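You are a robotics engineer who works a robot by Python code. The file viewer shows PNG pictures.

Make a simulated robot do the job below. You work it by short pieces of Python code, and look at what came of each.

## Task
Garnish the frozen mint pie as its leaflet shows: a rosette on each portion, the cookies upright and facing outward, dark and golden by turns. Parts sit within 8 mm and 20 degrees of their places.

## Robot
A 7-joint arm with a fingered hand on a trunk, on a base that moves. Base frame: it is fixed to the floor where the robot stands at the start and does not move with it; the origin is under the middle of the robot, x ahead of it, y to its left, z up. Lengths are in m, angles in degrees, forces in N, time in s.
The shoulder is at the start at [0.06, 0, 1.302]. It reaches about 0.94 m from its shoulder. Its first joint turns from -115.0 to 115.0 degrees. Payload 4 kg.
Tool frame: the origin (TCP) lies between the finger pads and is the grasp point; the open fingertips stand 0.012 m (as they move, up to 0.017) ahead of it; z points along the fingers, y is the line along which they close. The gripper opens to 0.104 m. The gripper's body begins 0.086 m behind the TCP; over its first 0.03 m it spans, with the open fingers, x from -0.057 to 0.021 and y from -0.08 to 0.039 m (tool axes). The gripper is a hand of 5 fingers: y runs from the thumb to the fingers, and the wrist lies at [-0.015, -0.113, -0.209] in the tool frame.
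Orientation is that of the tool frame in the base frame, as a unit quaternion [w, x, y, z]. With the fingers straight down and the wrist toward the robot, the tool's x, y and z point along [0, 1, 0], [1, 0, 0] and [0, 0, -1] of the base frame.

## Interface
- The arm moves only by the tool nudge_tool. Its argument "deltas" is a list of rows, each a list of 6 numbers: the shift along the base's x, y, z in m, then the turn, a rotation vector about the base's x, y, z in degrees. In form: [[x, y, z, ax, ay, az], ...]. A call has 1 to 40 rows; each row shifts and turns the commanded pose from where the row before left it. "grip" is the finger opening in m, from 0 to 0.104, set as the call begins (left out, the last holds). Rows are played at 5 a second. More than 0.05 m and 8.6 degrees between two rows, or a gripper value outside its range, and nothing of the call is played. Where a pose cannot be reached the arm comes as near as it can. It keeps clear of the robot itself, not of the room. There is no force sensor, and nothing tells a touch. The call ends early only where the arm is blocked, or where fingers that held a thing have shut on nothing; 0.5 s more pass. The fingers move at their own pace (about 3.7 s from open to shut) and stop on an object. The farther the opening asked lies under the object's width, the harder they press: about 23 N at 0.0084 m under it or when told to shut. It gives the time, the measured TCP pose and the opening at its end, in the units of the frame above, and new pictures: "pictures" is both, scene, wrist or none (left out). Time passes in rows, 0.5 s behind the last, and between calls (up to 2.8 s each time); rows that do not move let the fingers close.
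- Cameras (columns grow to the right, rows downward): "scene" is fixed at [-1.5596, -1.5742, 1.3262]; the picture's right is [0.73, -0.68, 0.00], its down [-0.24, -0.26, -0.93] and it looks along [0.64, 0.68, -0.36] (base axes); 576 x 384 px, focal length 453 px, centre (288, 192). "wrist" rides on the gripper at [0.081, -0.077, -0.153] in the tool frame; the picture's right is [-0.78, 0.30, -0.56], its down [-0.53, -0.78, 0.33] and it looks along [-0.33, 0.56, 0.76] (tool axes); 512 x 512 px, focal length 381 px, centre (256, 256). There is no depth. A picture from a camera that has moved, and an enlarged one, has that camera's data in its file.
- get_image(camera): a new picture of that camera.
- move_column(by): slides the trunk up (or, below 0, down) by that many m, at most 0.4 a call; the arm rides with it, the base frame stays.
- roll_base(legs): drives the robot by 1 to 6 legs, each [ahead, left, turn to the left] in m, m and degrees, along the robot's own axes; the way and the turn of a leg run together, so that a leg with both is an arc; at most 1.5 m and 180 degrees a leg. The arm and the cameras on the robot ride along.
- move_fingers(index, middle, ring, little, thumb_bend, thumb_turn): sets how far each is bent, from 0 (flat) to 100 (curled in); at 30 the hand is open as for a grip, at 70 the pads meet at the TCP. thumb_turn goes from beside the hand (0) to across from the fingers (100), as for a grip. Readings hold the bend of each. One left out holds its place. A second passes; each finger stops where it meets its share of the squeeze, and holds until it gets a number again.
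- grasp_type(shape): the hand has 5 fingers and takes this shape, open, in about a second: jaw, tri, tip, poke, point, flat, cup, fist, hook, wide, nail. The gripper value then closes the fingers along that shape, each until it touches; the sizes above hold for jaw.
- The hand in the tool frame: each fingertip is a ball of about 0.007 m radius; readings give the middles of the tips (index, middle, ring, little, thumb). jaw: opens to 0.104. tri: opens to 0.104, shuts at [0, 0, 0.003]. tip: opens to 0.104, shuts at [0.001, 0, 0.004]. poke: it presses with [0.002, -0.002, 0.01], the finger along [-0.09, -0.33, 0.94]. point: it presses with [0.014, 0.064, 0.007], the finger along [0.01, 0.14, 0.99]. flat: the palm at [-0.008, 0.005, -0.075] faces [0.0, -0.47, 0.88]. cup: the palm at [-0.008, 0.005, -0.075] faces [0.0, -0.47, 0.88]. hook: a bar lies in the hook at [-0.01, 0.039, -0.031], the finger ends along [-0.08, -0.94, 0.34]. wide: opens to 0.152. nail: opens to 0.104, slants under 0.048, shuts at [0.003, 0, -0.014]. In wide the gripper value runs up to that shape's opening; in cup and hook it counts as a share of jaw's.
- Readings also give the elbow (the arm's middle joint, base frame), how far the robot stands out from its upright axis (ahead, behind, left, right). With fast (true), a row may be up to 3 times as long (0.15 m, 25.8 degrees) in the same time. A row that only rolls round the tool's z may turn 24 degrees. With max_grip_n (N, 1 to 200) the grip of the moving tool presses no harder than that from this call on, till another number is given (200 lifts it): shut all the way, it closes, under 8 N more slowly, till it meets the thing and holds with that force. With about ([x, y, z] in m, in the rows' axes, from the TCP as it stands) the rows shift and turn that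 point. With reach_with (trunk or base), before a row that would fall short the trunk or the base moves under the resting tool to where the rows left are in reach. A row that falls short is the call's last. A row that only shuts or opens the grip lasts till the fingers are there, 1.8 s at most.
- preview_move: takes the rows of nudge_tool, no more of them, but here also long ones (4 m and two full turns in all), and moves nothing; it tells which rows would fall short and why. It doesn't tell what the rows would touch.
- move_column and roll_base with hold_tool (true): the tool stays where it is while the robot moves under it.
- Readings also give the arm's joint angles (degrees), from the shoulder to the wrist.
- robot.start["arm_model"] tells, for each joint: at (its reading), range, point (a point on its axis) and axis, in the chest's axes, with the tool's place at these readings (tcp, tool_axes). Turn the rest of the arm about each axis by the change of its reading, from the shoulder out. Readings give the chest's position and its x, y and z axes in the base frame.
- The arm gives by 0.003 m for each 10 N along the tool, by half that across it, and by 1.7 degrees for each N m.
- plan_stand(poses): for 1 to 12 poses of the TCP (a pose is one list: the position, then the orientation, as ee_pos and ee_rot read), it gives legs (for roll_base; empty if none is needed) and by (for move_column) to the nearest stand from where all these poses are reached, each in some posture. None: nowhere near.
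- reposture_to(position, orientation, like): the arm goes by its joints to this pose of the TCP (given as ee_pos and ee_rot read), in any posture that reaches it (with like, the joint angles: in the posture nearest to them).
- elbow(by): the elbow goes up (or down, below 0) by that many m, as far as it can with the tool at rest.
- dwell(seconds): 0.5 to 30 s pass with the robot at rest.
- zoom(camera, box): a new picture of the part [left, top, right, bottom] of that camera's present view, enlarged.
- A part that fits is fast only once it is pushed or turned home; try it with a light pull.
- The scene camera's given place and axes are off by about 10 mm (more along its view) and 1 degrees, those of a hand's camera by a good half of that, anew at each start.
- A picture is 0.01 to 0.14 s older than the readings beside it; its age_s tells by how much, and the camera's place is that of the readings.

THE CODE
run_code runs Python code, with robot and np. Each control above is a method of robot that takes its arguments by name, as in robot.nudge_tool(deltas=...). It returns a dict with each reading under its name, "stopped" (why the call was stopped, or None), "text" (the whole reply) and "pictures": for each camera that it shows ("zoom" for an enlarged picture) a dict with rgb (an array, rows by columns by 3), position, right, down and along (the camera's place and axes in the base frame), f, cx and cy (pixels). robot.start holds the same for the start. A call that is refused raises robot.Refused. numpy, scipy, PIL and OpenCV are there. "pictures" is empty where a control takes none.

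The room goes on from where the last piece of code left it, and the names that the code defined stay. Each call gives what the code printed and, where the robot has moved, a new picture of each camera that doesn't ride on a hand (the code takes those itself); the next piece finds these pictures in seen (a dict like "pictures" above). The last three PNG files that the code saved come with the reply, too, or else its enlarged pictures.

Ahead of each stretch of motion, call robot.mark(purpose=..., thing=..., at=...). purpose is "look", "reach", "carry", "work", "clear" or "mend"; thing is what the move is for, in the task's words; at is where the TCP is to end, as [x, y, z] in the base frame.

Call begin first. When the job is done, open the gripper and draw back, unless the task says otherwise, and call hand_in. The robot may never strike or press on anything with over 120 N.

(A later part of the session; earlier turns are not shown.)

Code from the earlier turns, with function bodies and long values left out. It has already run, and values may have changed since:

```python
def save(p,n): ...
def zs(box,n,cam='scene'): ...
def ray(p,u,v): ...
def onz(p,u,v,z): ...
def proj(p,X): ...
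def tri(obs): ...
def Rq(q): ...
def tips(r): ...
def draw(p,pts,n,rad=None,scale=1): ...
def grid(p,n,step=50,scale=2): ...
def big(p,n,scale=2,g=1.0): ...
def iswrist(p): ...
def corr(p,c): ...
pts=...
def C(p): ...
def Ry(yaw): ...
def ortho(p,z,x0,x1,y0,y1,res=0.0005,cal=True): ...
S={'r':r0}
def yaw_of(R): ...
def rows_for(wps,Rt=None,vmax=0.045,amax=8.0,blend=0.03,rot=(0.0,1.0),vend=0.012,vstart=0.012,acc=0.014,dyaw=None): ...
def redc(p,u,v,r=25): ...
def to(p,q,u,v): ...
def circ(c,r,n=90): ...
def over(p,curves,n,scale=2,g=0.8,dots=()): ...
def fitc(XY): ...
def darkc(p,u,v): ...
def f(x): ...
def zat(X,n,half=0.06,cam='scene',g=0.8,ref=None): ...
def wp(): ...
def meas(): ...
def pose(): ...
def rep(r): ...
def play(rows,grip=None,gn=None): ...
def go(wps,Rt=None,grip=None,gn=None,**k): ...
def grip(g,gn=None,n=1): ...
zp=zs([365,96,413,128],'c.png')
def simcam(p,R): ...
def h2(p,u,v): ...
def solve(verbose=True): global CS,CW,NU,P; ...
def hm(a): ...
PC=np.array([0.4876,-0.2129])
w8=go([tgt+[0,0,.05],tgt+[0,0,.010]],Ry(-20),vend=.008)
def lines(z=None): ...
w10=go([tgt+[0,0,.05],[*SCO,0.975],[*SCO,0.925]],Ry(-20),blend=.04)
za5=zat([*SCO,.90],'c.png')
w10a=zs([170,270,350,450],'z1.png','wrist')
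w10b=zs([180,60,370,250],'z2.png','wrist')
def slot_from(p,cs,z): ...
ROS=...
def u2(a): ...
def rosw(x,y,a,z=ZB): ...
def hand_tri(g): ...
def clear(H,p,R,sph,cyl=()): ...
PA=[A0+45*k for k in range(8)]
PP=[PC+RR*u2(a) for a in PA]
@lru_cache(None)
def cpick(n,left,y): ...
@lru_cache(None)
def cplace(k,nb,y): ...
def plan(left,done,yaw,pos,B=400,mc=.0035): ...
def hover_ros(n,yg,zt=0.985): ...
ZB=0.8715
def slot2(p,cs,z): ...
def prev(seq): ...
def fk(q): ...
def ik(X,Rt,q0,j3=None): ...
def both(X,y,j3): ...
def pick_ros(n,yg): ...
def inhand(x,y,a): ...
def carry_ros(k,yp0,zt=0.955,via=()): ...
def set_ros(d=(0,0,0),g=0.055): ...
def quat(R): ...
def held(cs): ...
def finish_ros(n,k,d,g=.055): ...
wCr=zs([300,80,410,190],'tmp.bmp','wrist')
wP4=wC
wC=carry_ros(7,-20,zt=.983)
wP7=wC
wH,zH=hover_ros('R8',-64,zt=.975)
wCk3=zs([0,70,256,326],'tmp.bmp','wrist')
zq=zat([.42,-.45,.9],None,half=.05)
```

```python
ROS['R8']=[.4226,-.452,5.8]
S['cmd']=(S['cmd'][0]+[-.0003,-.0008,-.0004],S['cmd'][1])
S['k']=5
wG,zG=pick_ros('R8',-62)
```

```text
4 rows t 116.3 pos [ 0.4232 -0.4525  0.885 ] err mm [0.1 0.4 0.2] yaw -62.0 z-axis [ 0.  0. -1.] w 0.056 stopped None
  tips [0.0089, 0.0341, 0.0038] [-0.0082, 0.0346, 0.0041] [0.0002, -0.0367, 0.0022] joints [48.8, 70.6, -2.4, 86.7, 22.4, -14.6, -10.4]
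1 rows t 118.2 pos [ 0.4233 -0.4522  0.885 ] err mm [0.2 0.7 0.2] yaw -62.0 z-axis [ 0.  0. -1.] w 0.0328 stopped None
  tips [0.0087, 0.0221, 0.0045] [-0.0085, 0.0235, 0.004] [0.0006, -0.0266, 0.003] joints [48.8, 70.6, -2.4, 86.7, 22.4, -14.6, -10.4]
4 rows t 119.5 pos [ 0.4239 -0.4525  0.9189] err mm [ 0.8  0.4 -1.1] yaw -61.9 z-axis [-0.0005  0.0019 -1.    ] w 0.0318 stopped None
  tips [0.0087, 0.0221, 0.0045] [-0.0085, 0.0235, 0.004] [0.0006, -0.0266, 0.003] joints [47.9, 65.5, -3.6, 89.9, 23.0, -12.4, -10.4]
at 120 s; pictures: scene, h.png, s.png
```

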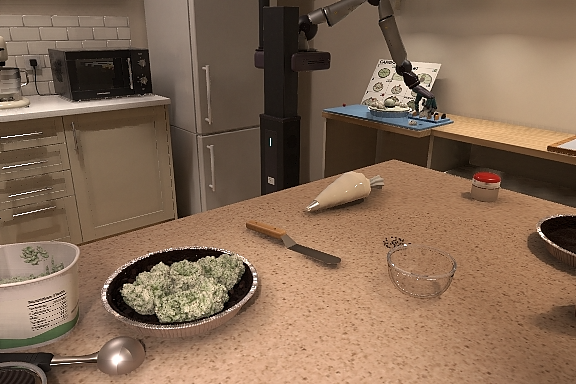

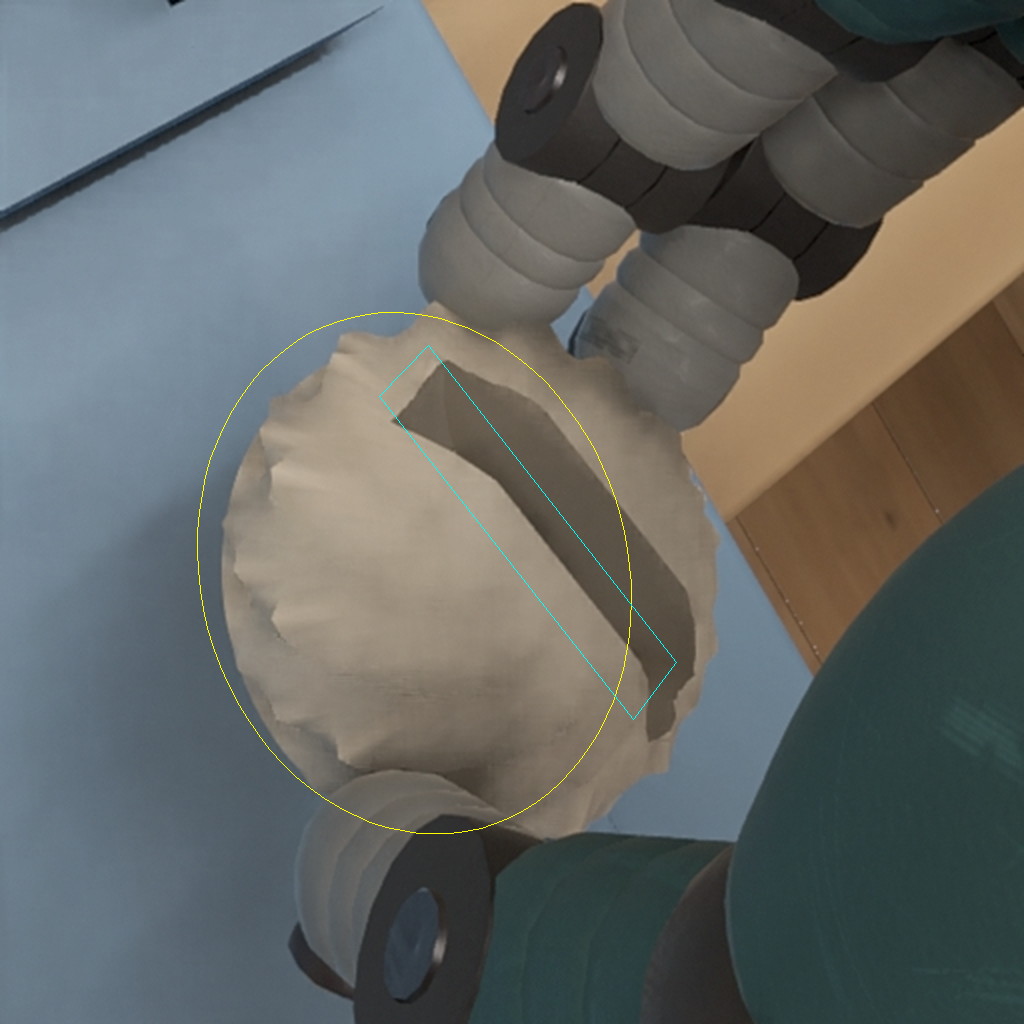

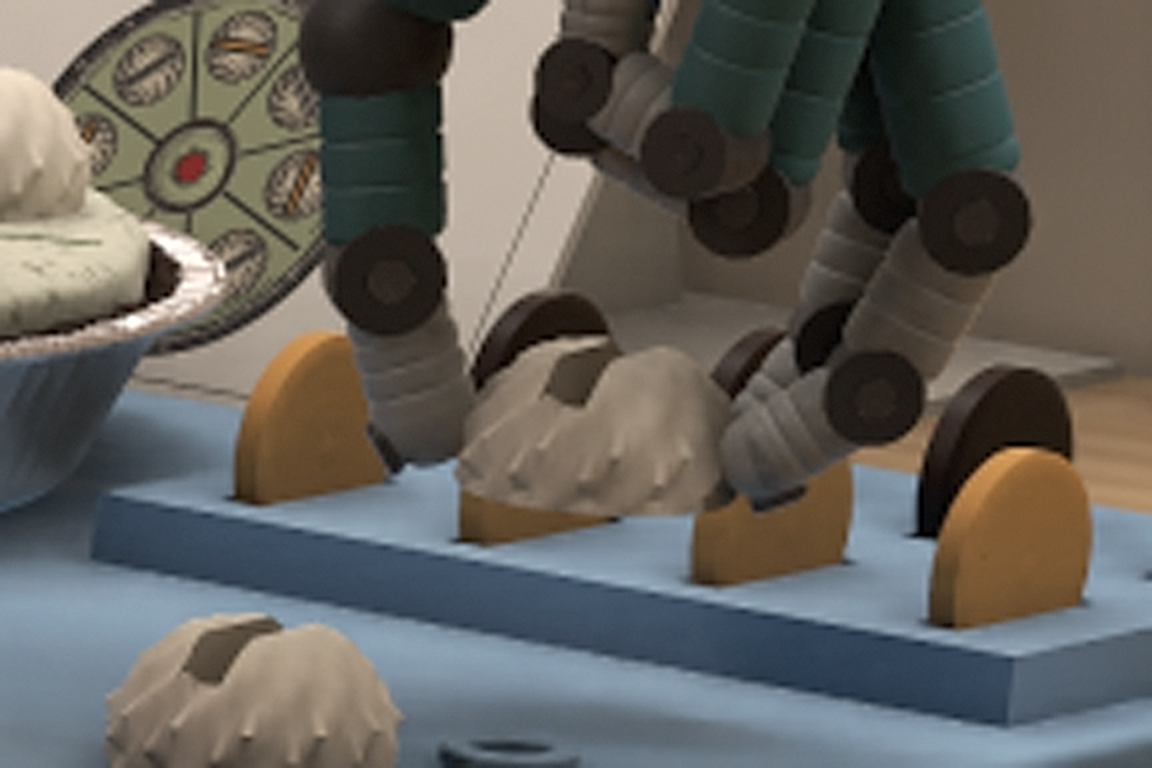

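```python
held([(390,422),(447,359),(693,678),(648,742)])
wC=carry_ros(5,-115,zt=.958)
```

```text
slot [ 0.4207 -0.4521] 5.9 [0.032  0.0073]
in hand [-0.0026 -0.0019  0.    ] 67.72238742656691
place yaw -116.27238742656692 [ 0.4338 -0.2645  0.9256]
11 rows t 122.9 pos [ 0.4337 -0.2648  0.933 ] err mm [-0.1 -0.3 -0.6] yaw -116.1 z-axis [ 0.0019 -0.0005 -1.    ] w 0.0318 stopped None
  tips [0.0085, 0.024, 0.0041] [-0.0085, 0.0235, 0.004] [0.0006, -0.0266, 0.003] joints [-25.3, 92.6, -65.3, 96.6, 59.2, 43.1, 65.3]
at 123 s; pictures: scene, a.png, s.png
```

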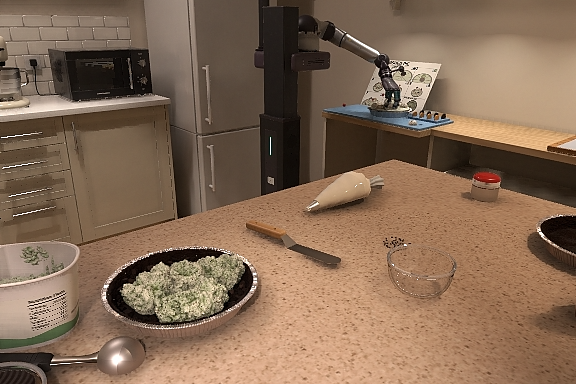

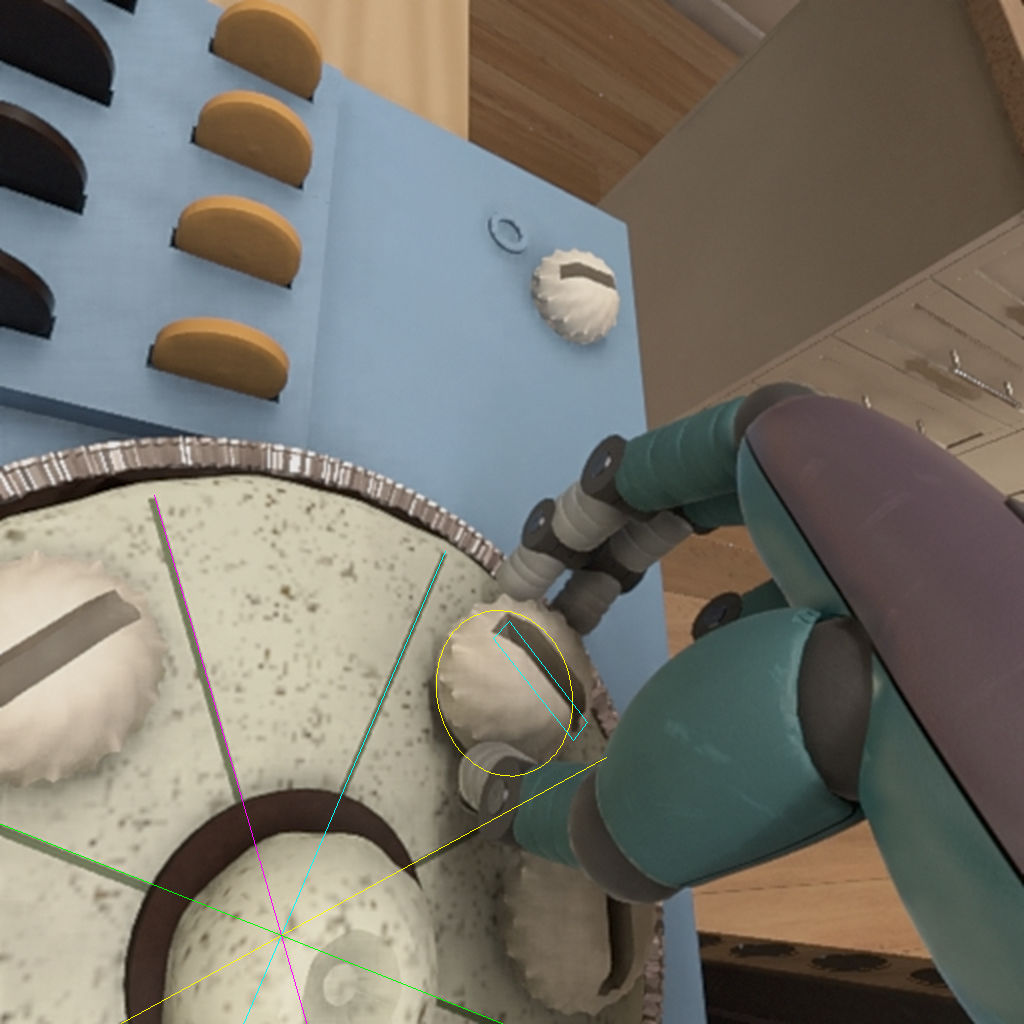

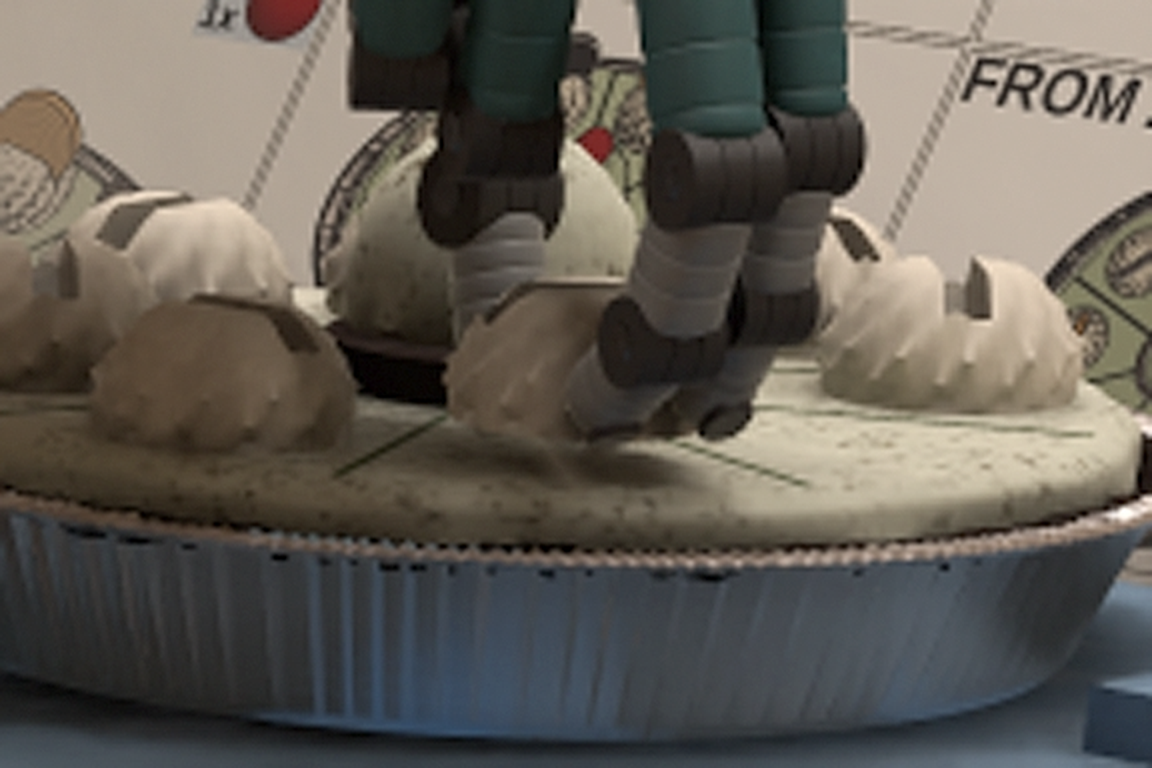

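```python
wCk4=zs([0,0,220,220],'tmp.bmp','wrist')
finish_ros('R8',5,(0,.002,0),.052)
print(S['r']['elbow'])
seq=[([*PP[5],.97],-116),([*ROS['R7'][:2],.885],-113),([*PP[6],.925],-116)]
for k,y in ((6,-93),(2,-93),(0,-3),(4,-3)): seq+=[([.5,-.42,.9],-93),([*PP[k],.95],y)]
prev(seq)
```

```text
2 rows t 124.1 pos [ 0.4335 -0.2622  0.9261] err mm [-0.3  0.3  0.5] yaw -116.1 z-axis [ 0.0039 -0.0009 -1.    ] w 0.0318 stopped None
  tips [0.0085, 0.024, 0.0041] [-0.0085, 0.0235, 0.004] [0.0006, -0.0266, 0.003] joints [-25.4, 93.3, -64.6, 96.3, 59.5, 42.7, 65.9]
1 rows t 125.7 pos [ 0.4335 -0.262   0.9262] err mm [-0.3  0.5  0.6] yaw -116.1 z-axis [ 0.0039 -0.0009 -1.    ] w 0.0525 stopped None
  tips [0.0089, 0.0326, 0.0039] [-0.0099, 0.033, 0.0042] [-0.0014, -0.035, 0.0031] joints [-25.4, 93.3, -64.6, 96.3, 59.5, 42.7, 65.9]
[0.3743, 0.1492, 1.2847]
every row is in reach
fingertips at the last pose, as now bent (base frame): [[0.448, -0.201, 0.946], [0.447, -0.219, 0.946], [0.407, -0.233, 1.006], [0.404, -0.244, 1.013], [0.379, -0.207, 0.947]]
at 126 s; pictures: scene, a.png
```

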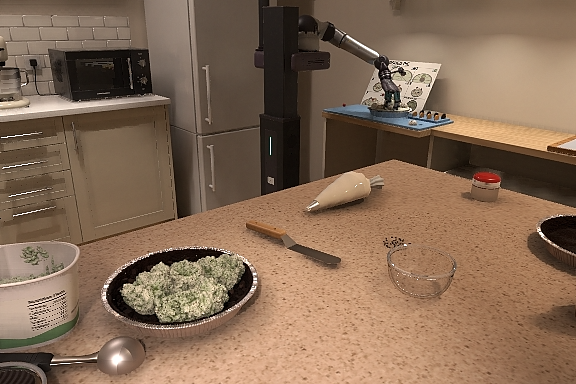

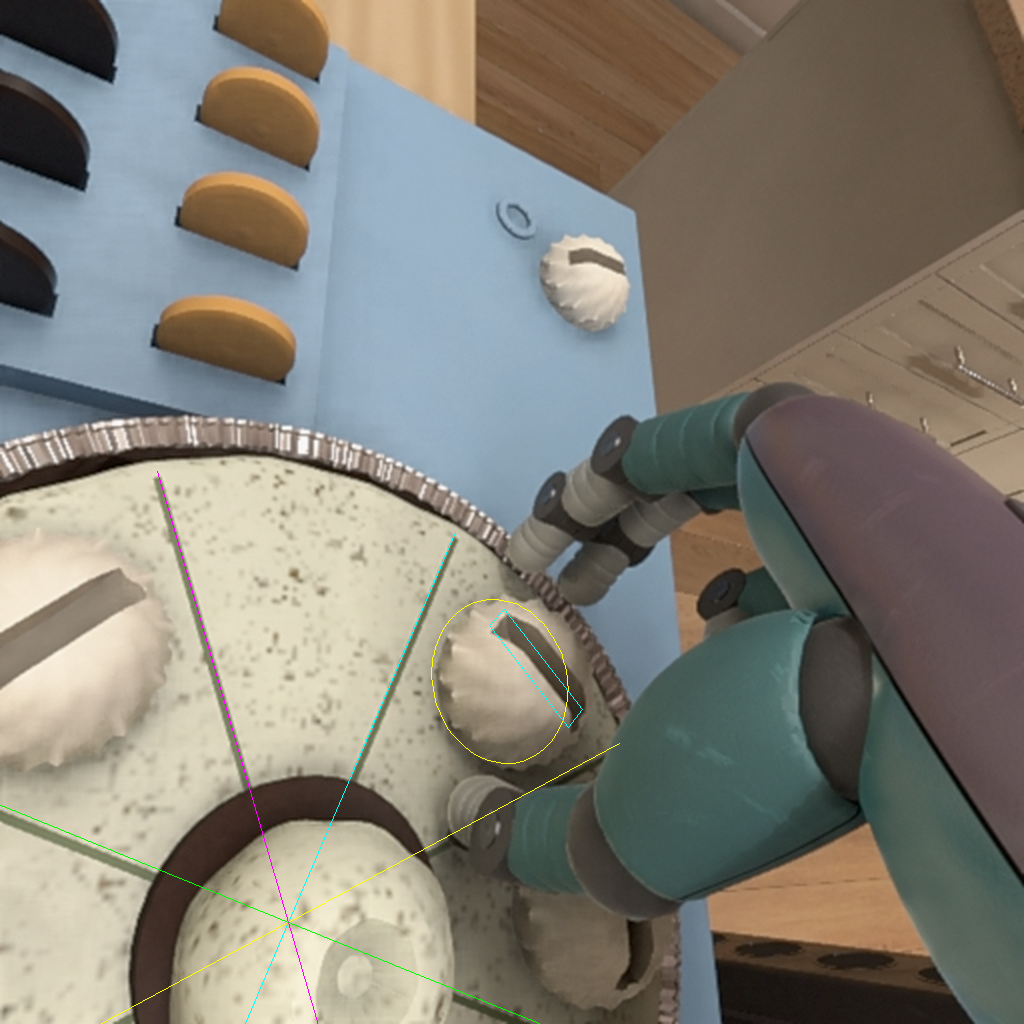

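```python
ROS['R7']=[.351,-.4405,3]
def hover_ros(n,yg,zt=0.985,g=None):
    p=pose()[0]; x,y,a=ROS[n]
    robot.mark(purpose='reach',thing='rosette',at=[x,y,ZB+.0135])
    w=go([[p[0],p[1],zt],[x,y,zt-.015],[x,y,0.916]],Ry(yg),blend=.035,rot=(0.12,0.9),grip=g)
    z=zat([x,y,ZB+.01],None,half=.04,cam='wrist',ref=w); over(z,rosw(x,y,a),'h.png',g=1)
    return w,z
wH,zH=hover_ros('R7',-110,zt=.972,g=.056)
zat([*PC,.93],'s.png',half=.085);
```

```text
10 rows t 128.7 pos [ 0.3506 -0.4418  0.9167] err mm [-0.4 -1.3  0.7] yaw -110.0 z-axis [ 0.0027  0.0036 -1.    ] w 0.0553 stopped None
  tips [0.0089, 0.0352, 0.0045] [-0.0079, 0.0349, 0.0044] [0.0, -0.0355, 0.0027] joints [6.2, 88.0, -57.0, 91.4, 67.2, 22.4, 30.8]
at 129 s; pictures: scene, h.png, s.png
```

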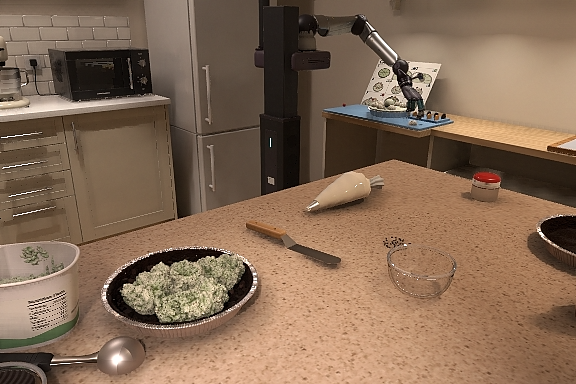

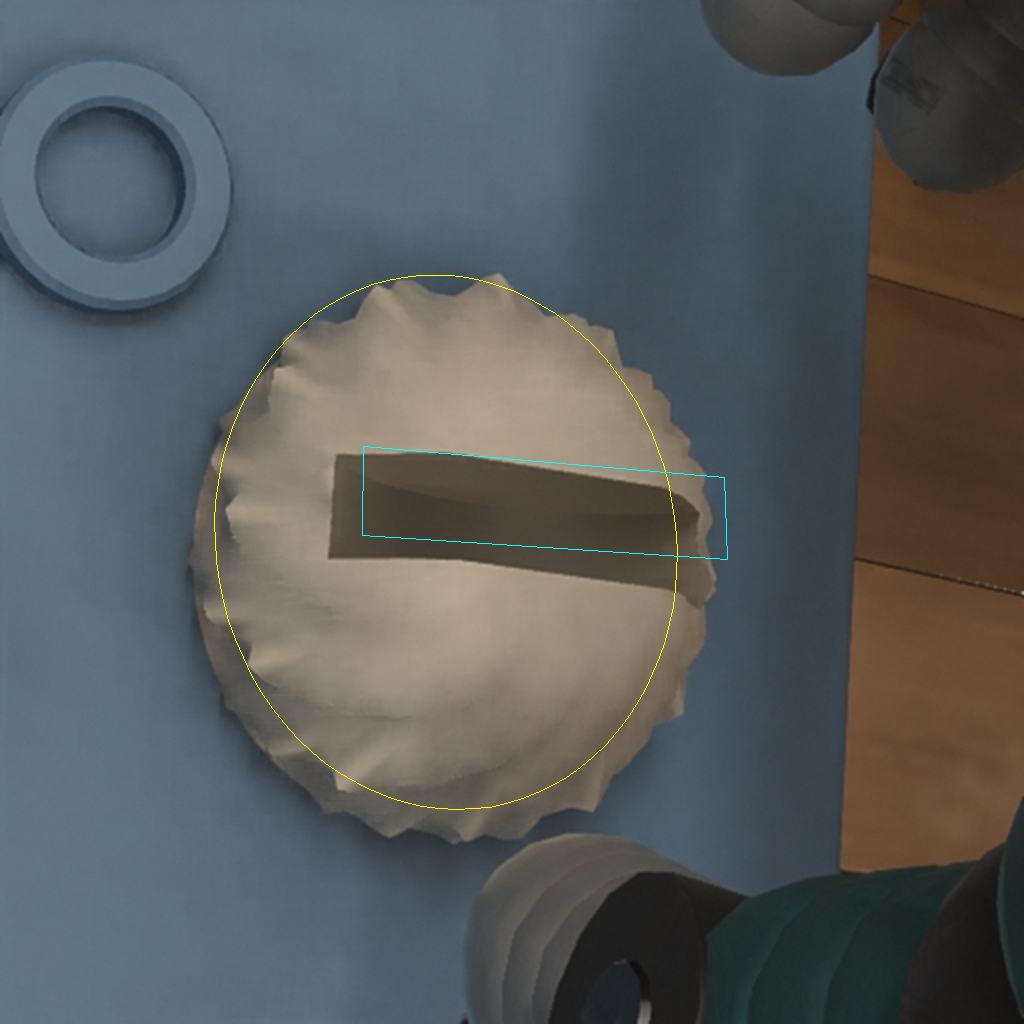

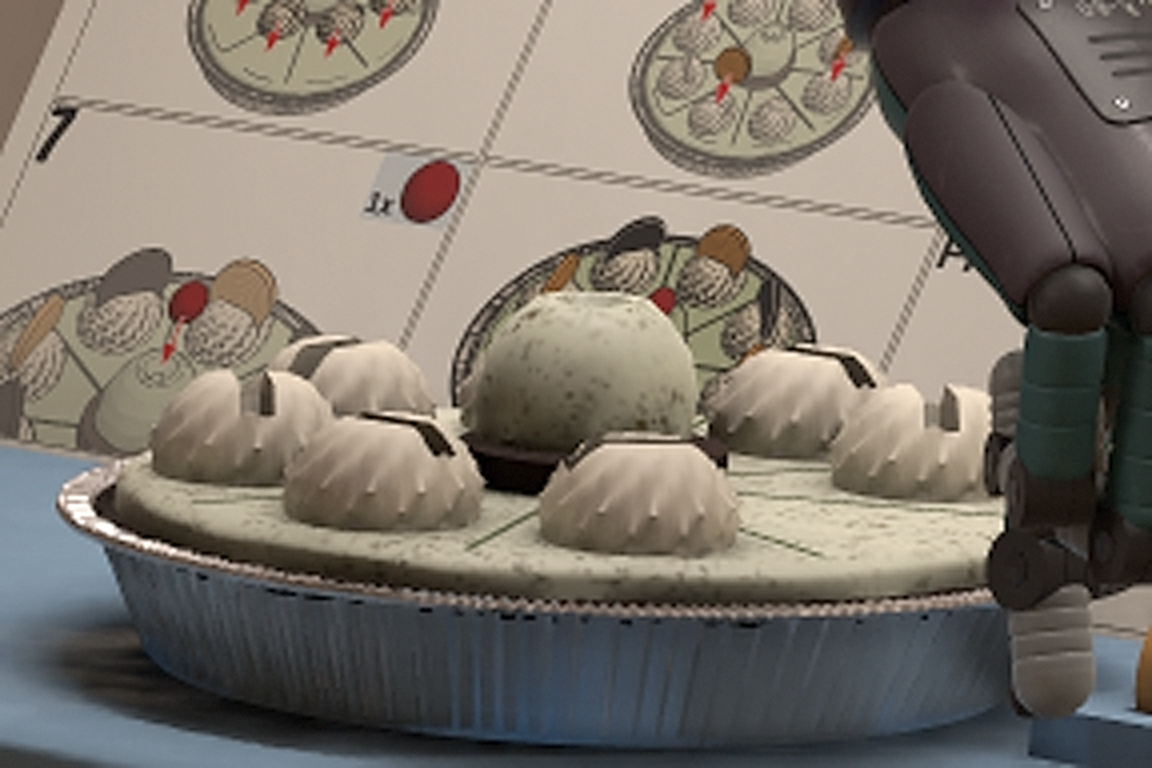

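```python
ROS['R7']=slot2(zH,[(336,454),(329,559),(700,510),(697,607)],ZB+.015)
zH7=zH
S['k']=6
yg=-116.5-((PA[6]+90-ROS['R7'][2]+90)%180-90); print(yg)
wG,zG=pick_ros('R7',yg)
```

```text
slot [ 0.353  -0.4383] 179.5 [0.0319 0.0075]
-113.49654251378223
4 rows t 130.0 pos [ 0.3528 -0.4392  0.8852] err mm [0.2 0.  0.4] yaw -113.2 z-axis [ 0.0008  0.0039 -1.    ] w 0.0553 stopped None
  tips [0.0089, 0.0352, 0.0045] [-0.0079, 0.0349, 0.0044] [0.0, -0.0355, 0.0027] joints [5.0, 94.3, -59.1, 87.6, 67.9, 25.9, 38.3]
1 rows t 131.9 pos [ 0.3527 -0.439   0.8845] err mm [ 0.1  0.2 -0.3] yaw -113.2 z-axis [ 0.0008  0.0039 -1.    ] w 0.0324 stopped None
  tips [0.0089, 0.0231, 0.004] [-0.0086, 0.0228, 0.0034] [-0.0005, -0.0269, 0.0037] joints [5.1, 94.4, -59.0, 87.5, 68.0, 25.9, 38.3]
4 rows t 133.2 pos [ 0.3525 -0.4398  0.9203] err mm [-0.1 -0.6  0.3] yaw -113.2 z-axis [ 0.0008  0.0039 -1.    ] w 0.0345 stopped None
  tips [0.0089, 0.0231, 0.004] [-0.0088, 0.0225, 0.0042] [-0.0005, -0.0269, 0.0037] joints [4.3, 90.0, -60.5, 90.7, 66.2, 27.2, 36.5]
at 133 s; pictures: scene, h.png, s.png
```

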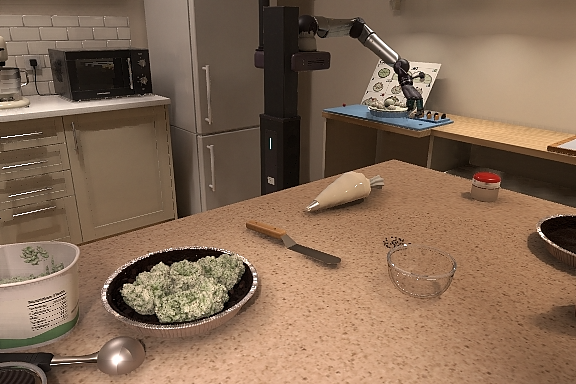

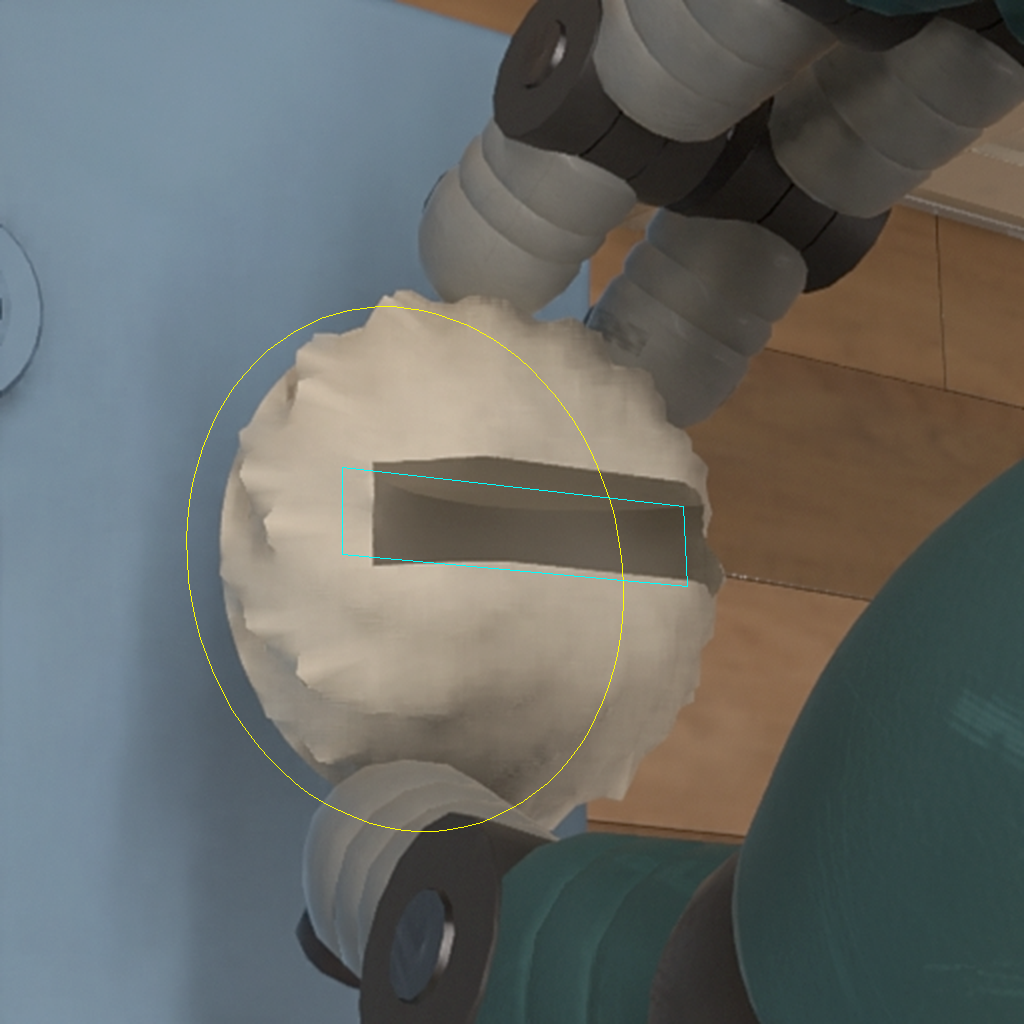

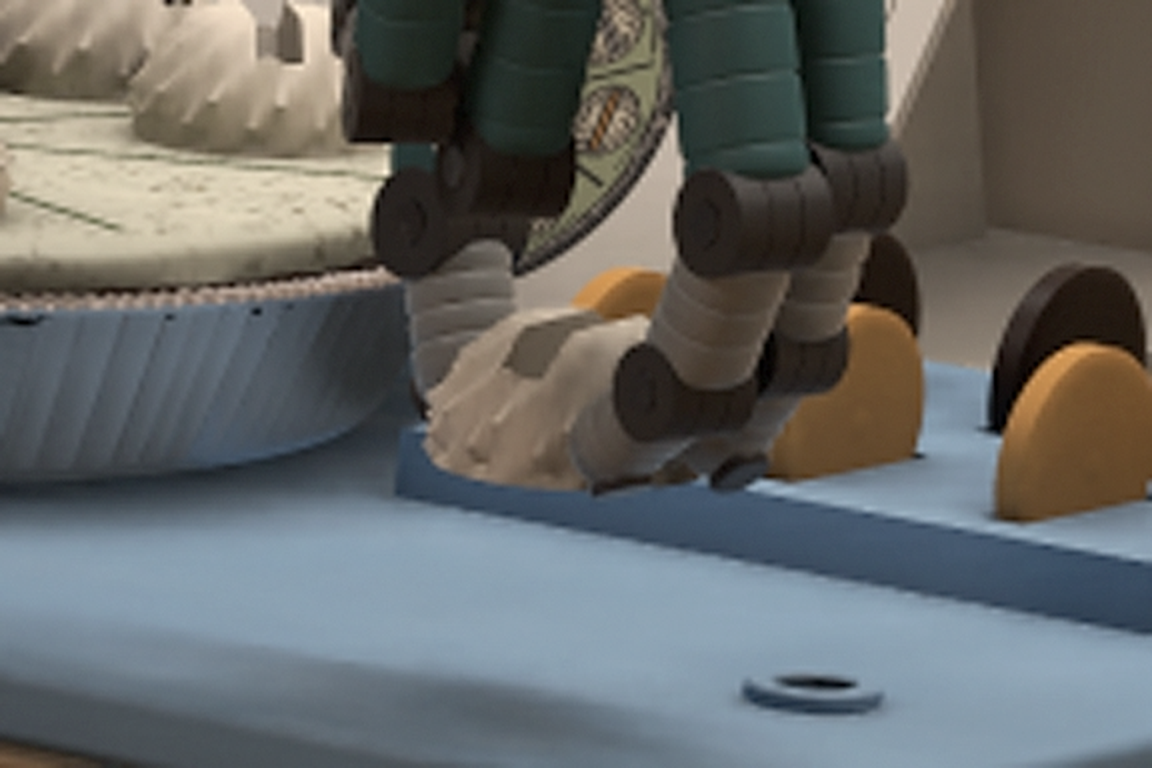

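```python
held([(372,462),(373,565),(709,507),(718,597)])
wC=carry_ros(6,-116,zt=.970)
```

```text
slot [ 0.3504 -0.4381] 178.9 [0.0322 0.0074]
in hand [-0.0026 -0.0007  0.    ] 292.0505097777893
place yaw -115.60050977778928 [ 0.4851 -0.2882  0.9251]
11 rows t 136.0 pos [ 0.4849 -0.2872  0.9328] err mm [-0.2  1.  -0.3] yaw -115.4 z-axis [-0.0004 -0.002  -1.    ] w 0.0339 stopped None
  tips [0.0089, 0.0231, 0.004] [-0.0088, 0.0225, 0.0042] [0.0006, -0.0266, 0.0034] joints [-20.0, 95.1, -68.8, 84.6, 55.9, 48.8, 69.7]
at 136 s; pictures: scene, a.png, s.png
```

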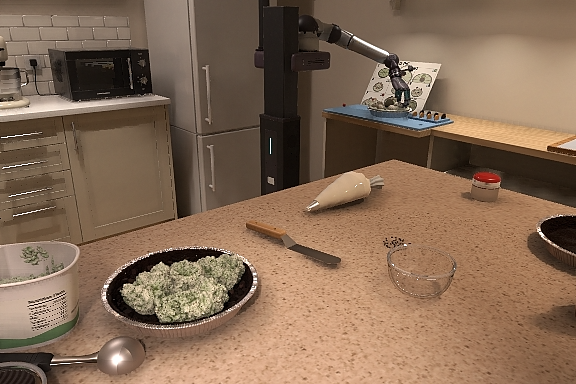

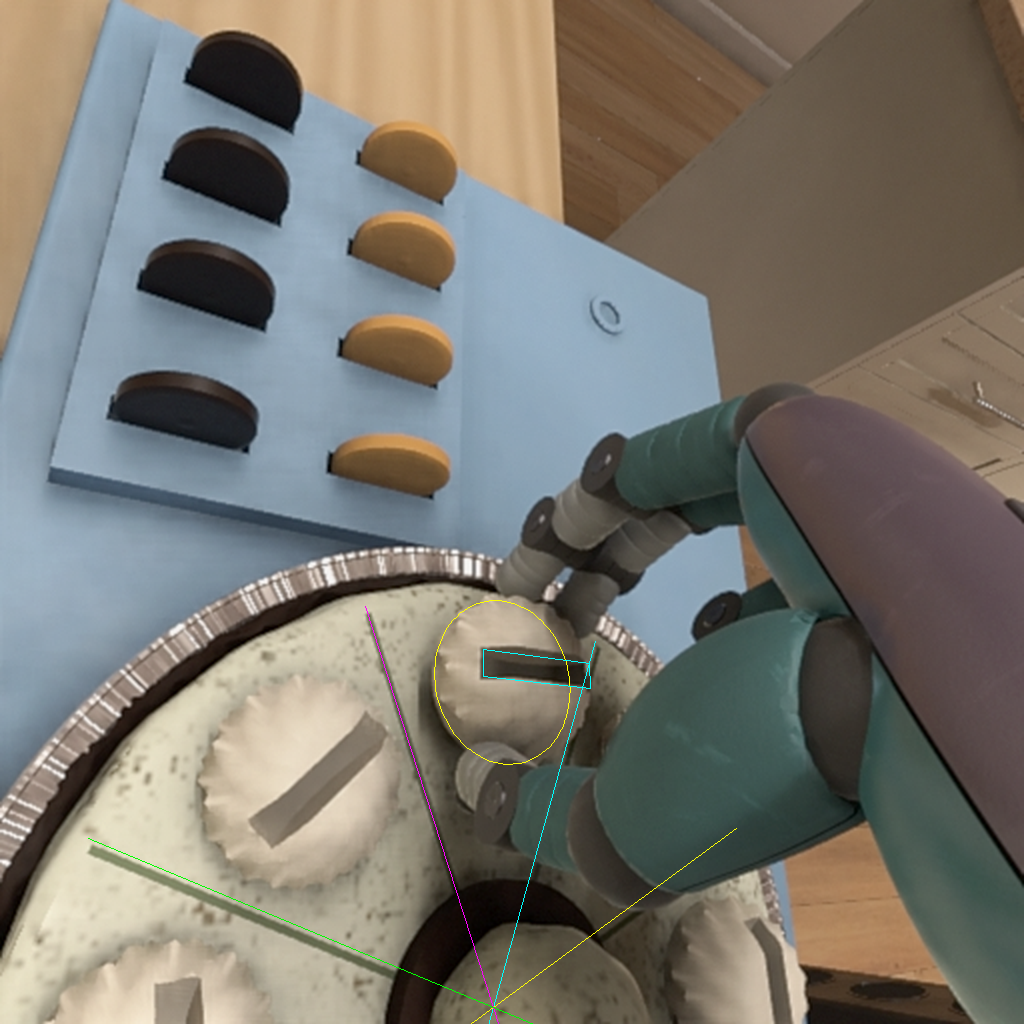

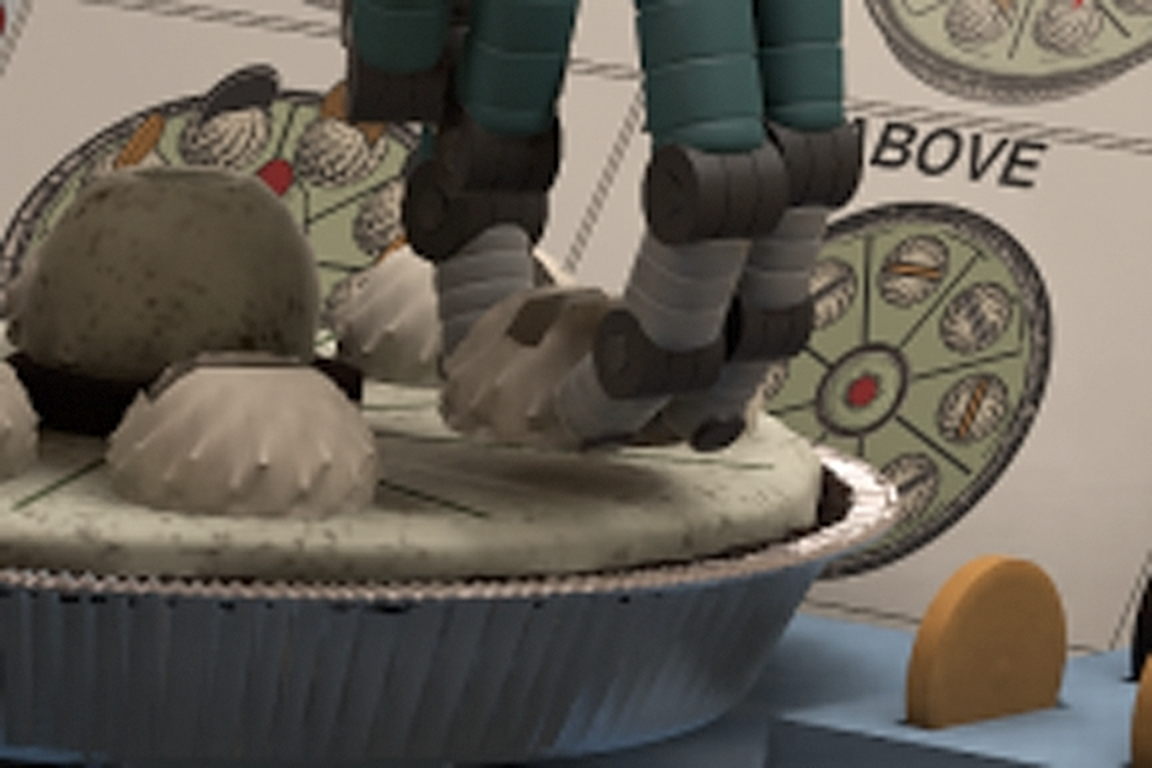

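```python
wS6=finish_ros('R7',6,(0,.001,.0003),.051)
wCk5=zs([20,0,270,250],'tmp.bmp','wrist'); big(wCk5,'b.png',2,.7)
big(wCk3,'c.png',2,.7)
```

```text
2 rows t 136.7 pos [ 0.4852 -0.286   0.9266] err mm [0.1 1.2 1.2] yaw -115.5 z-axis [ 0. -0. -1.] w 0.0339 stopped None
  tips [0.0089, 0.0231, 0.004] [-0.0088, 0.0225, 0.0042] [-0.0004, -0.028, 0.0022] joints [-20.0, 95.8, -68.3, 84.2, 56.2, 48.5, 70.3]
1 rows t 138.2 pos [ 0.4852 -0.2859  0.9264] err mm [0.1 1.3 1. ] yaw -115.5 z-axis [ 0. -0. -1.] w 0.0515 stopped None
  tips [0.0085, 0.0329, 0.0041] [-0.0091, 0.0328, 0.0037] [0.0, -0.0332, 0.0031] joints [-20.0, 95.8, -68.3, 84.2, 56.2, 48.5, 70.3]
at 138 s; pictures: scene, a.png, b.png, c.png
```

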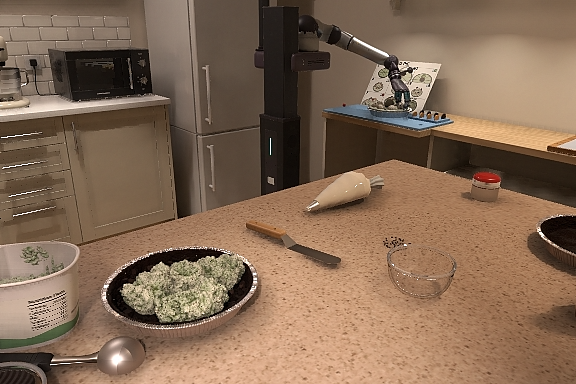

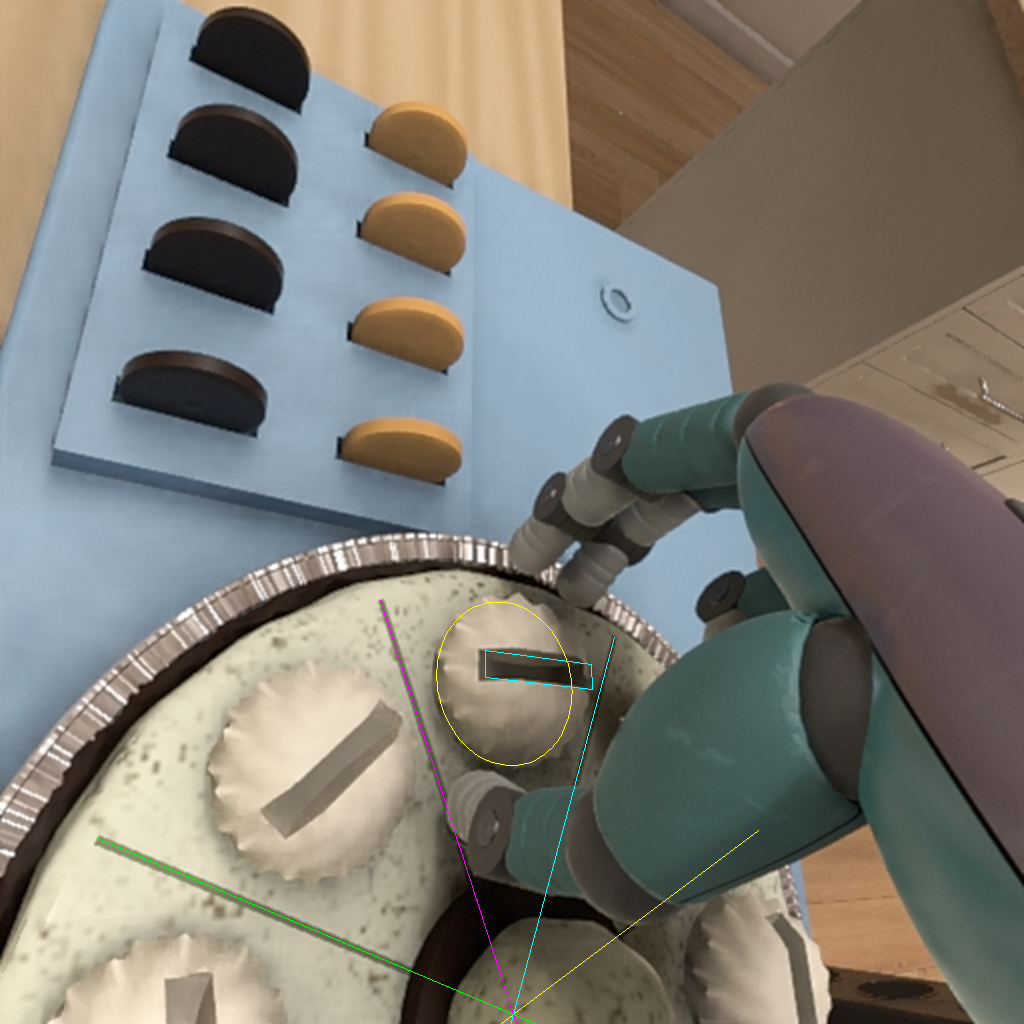

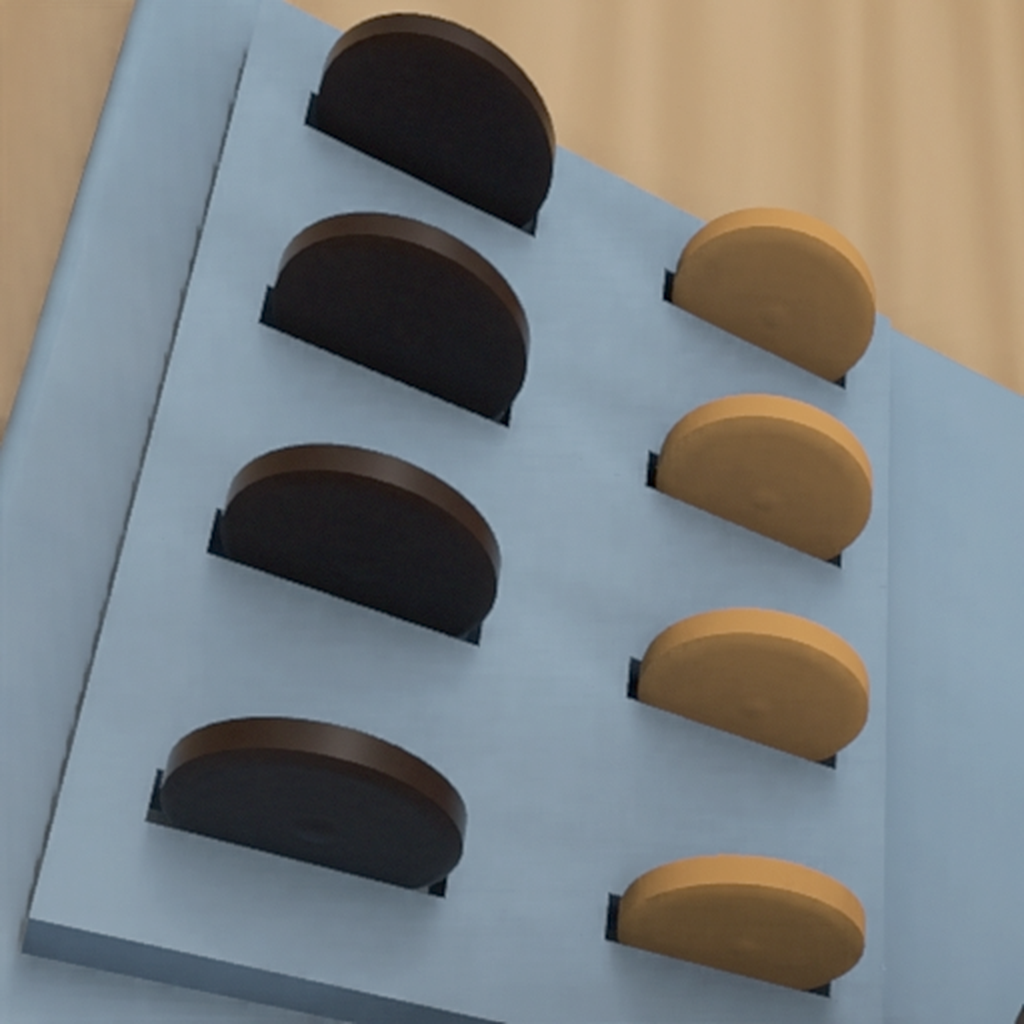

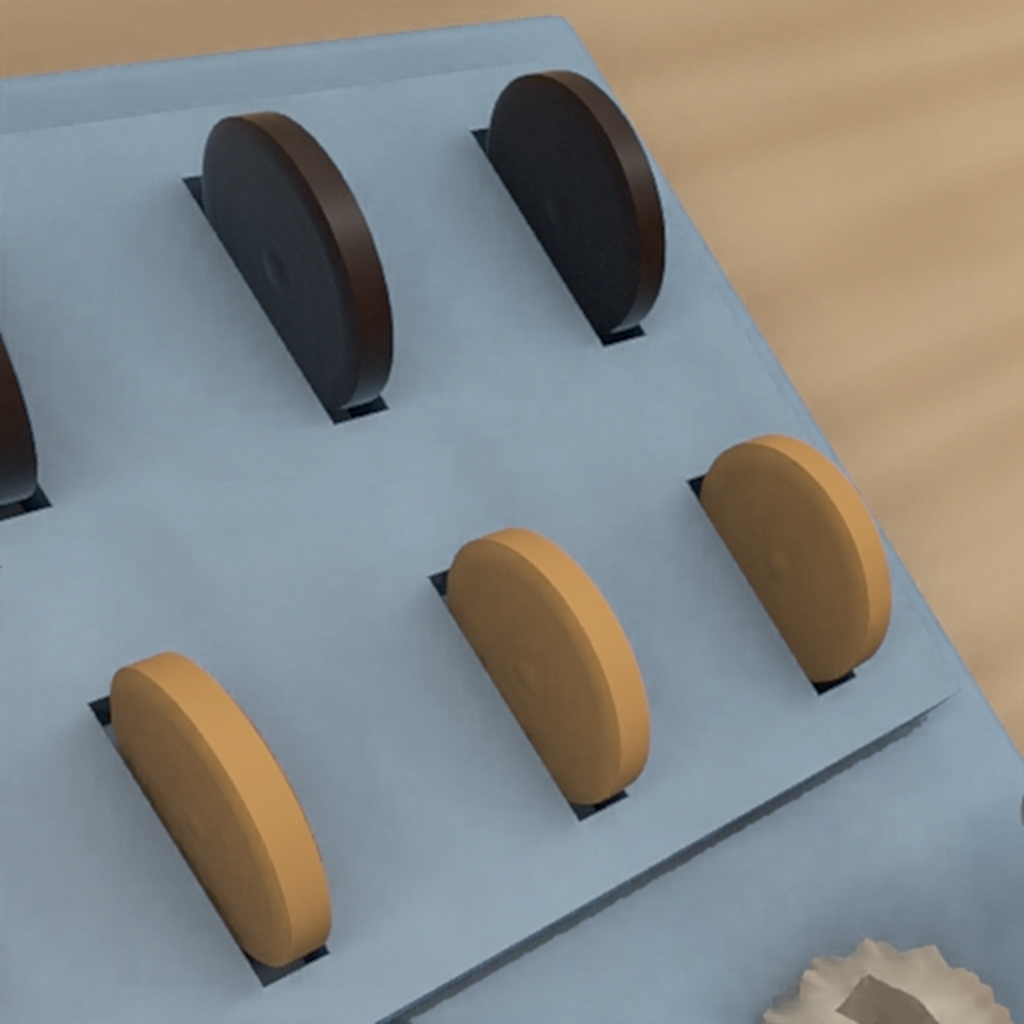

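```python
A={'D1':[(146,820),(443,897)],'D2':[(207,551),(478,645)],'D3':[(259,321),(508,427)],'D4':[(305,123),(533,236)],'G1':[(605,939),(830,995)],'G2':[(627,697),(835,768)],'G3':[(646,485),(840,567)],'G4':[(663,299),(845,387)]}
B={'D1':[(162,133),(127,329),(180,354)],'D2':[(412,277),(393,468),(438,490)],'D3':[(631,403),(625,588),(664,607)],'D4':[(825,514),(829,694),(863,711)],'G1':[(103,464),(61,703),(119,727)],'G2':[(380,599),(358,826),(407,847)],'G3':[(621,715)]}
D={'D3':[(182,179),(334,424),(389,408)],'D4':[(470,131),(605,347),(647,334)],'G2':[(88,705),(265,986),(329,953)],'G3':[(428,578),(581,820),(629,795)],'G4':[(686,481),(819,695),(856,675)]}
new={}
for p,dd in ((wCk5,A),(w10b,B),(wCk3,D)):
    for n,l in dd.items():
        for s_,uv in zip(('F','N','M'),l): new.setdefault(n+s_,[]).append(h2(p,*uv))
for n,v in new.items():
    if len(v)>1: pts[n]=v
pts['L333']+=[h2(wS6,97,841),h2(wP7,446,537),h2(wP4,296,142)]
pts['L18']+=[h2(wP7,164,450),h2(wP4,28,164),h2(w8,393,350)]
pts['L108']+=[h2(wP4,64,766),h2(w8,50,781)]
pts['L153']+=[h2(wP4,409,825)]
pts['L63']+=[h2(w8,157,442)]
pts['L288']=[h2(wS6,382,601),h2(wP4,504,262),h2(w10,281,163),h2(zp,1037,302)]
solve()
```

```text
CW [-0.0029 -0.0043 -0.0011] [-0.2052 -0.2192  0.0372] CS [0.0085 0.0075 0.0142] [0.6176 0.6734 0.1262]
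[[ 0.163  -0.049   0.1789  0.1105  0.1025 -0.0323]
 [-0.0736  0.3611 -0.086  -0.7536  0.1105  0.1069]
 [-0.2869 -0.2381 -0.4342  0.3101 -0.3236  0.0876]
 [-0.0701 -0.3871 -0.1087  0.3208 -0.3165 -0.037 ]
 [ 1.3331 -0.1773  0.1132  0.2683  0.774   0.1653]
 [ 0.0277 -0.1627  0.0562  0.195   0.0357 -0.0066]
 [-0.342  -0.0317  0.2896  0.1878 -0.6894  0.1573]
 [ 0.0798  0.3808  0.4249 -0.5778  0.1086 -0.2569]
 [ 0.2737  0.2428  0.0665 -0.4004  0.3954 -0.0397]
 [ 0.0091 -0.0732 -0.2085  0.149   0.0584  0.0821]
 [ 0.7902 -0.2894 -0.0824  0.3901  0.639  -0.0352]
 [-0.842  -0.0876 -0.0745  0.1659 -0.6556 -0.358 ]]
cherry [0.5053 0.1088 0.883 ] [0.8, 0.2, 0.7]
disc [0.5968 0.0528 0.8808] [0.3, 0.6]
TL [0.7921 0.0884 1.125 ] [0.8, 0.2]
ic7 [ 0.6752 -0.0351  0.9386] [0.9, 0.3, 0.6, 1.3, 1.2, 0.4]
above [ 0.6408 -0.2452  0.904 ] [1.1, 0.1, 0.7]
ch7 [0.6608 0.0229 0.9074] [0.8, 0.3, 0.5, 1.1, 1.2, 0.3]
ic4 [ 0.7191 -0.0382  1.0145] [0.7, 0.0, 0.7]
BL [0.6422 0.0994 0.8642] [0.6, 0.5, 1.1, 1.1, 0.2]
pie [ 0.4873 -0.2126  0.9129] [0.5, 0.1]
L333 [ 0.5738 -0.2551  0.9127] [0.7, 0.3, 0.8, 0.4, 0.6]
L18 [ 0.5787 -0.1816  0.9127] [0.7, 0.6, 0.9, 0.2, 0.9, 0.8]
L63 [ 0.5299 -0.1259  0.9127] [0.6, 0.0, 0.7]
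L108 [ 0.4556 -0.121   0.9131] [0.7, 0.6, 0.5, 0.8]
L153 [ 0.4006 -0.1699  0.913 ] [0.7, 0.3, 0.3]
L198 [ 0.3957 -0.244   0.9128] [0.6, 0.0]
scooptop [ 0.3886 -0.3799  0.9019] [0.8, 0.0]
ring [ 0.3828 -0.4642  0.8745] [0.8, 0.1]
D1F [ 0.579  -0.3592  0.8824] [0.7, 0.2]
D1N [ 0.5423 -0.3566  0.8824] [0.6, 0.2]
D2F [ 0.5762 -0.4012  0.8824] [0.8, 0.2]
D2N [ 0.5394 -0.3986  0.8824] [0.7, 0.2]
D3F [ 0.5734 -0.443   0.8825] [0.9, 0.2, 1.7]
D3N [ 0.5366 -0.4405  0.8825] [0.7, 0.2, 1.6]
D4F [ 0.5704 -0.4848  0.8827] [1.0, 0.1, 1.7]
D4N [ 0.5338 -0.4827  0.8823] [0.8, 0.1, 1.6]
G1F [ 0.5191 -0.355   0.8826] [0.6, 0.2]
G1N [ 0.4823 -0.3526  0.8827] [0.7, 0.4]
G2F [ 0.5163 -0.3969  0.8825] [0.6, 0.2, 1.7]
G2N [ 0.4797 -0.3944  0.8826] [0.6, 0.3, 1.5]
G3F [ 0.5134 -0.4389  0.8825] [0.8, 0.2, 1.7]
G3N [ 0.4768 -0.4365  0.8824] [0.6, 1.5]
G4F [ 0.5107 -0.4805  0.8828] [0.9, 1.6]
G4N [ 0.474  -0.4783  0.8826] [0.9, 1.6]
D3M [ 0.536  -0.448   0.8828] [0.2, 1.5]
D4M [ 0.533  -0.4898  0.8829] [0.2, 1.5]
G2M [ 0.4791 -0.402   0.8825] [0.2, 1.5]
L288 [ 0.5187 -0.3044  0.913 ] [0.2, 0.6, 0.4, 0.4]
known [0.6, 0.2, 0.2, 1.0, 0.9, 0.7, 0.3, 0.5, 0.3, 0.3, 0.5]
at 138 s; pictures: none, as the robot has not moved
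```

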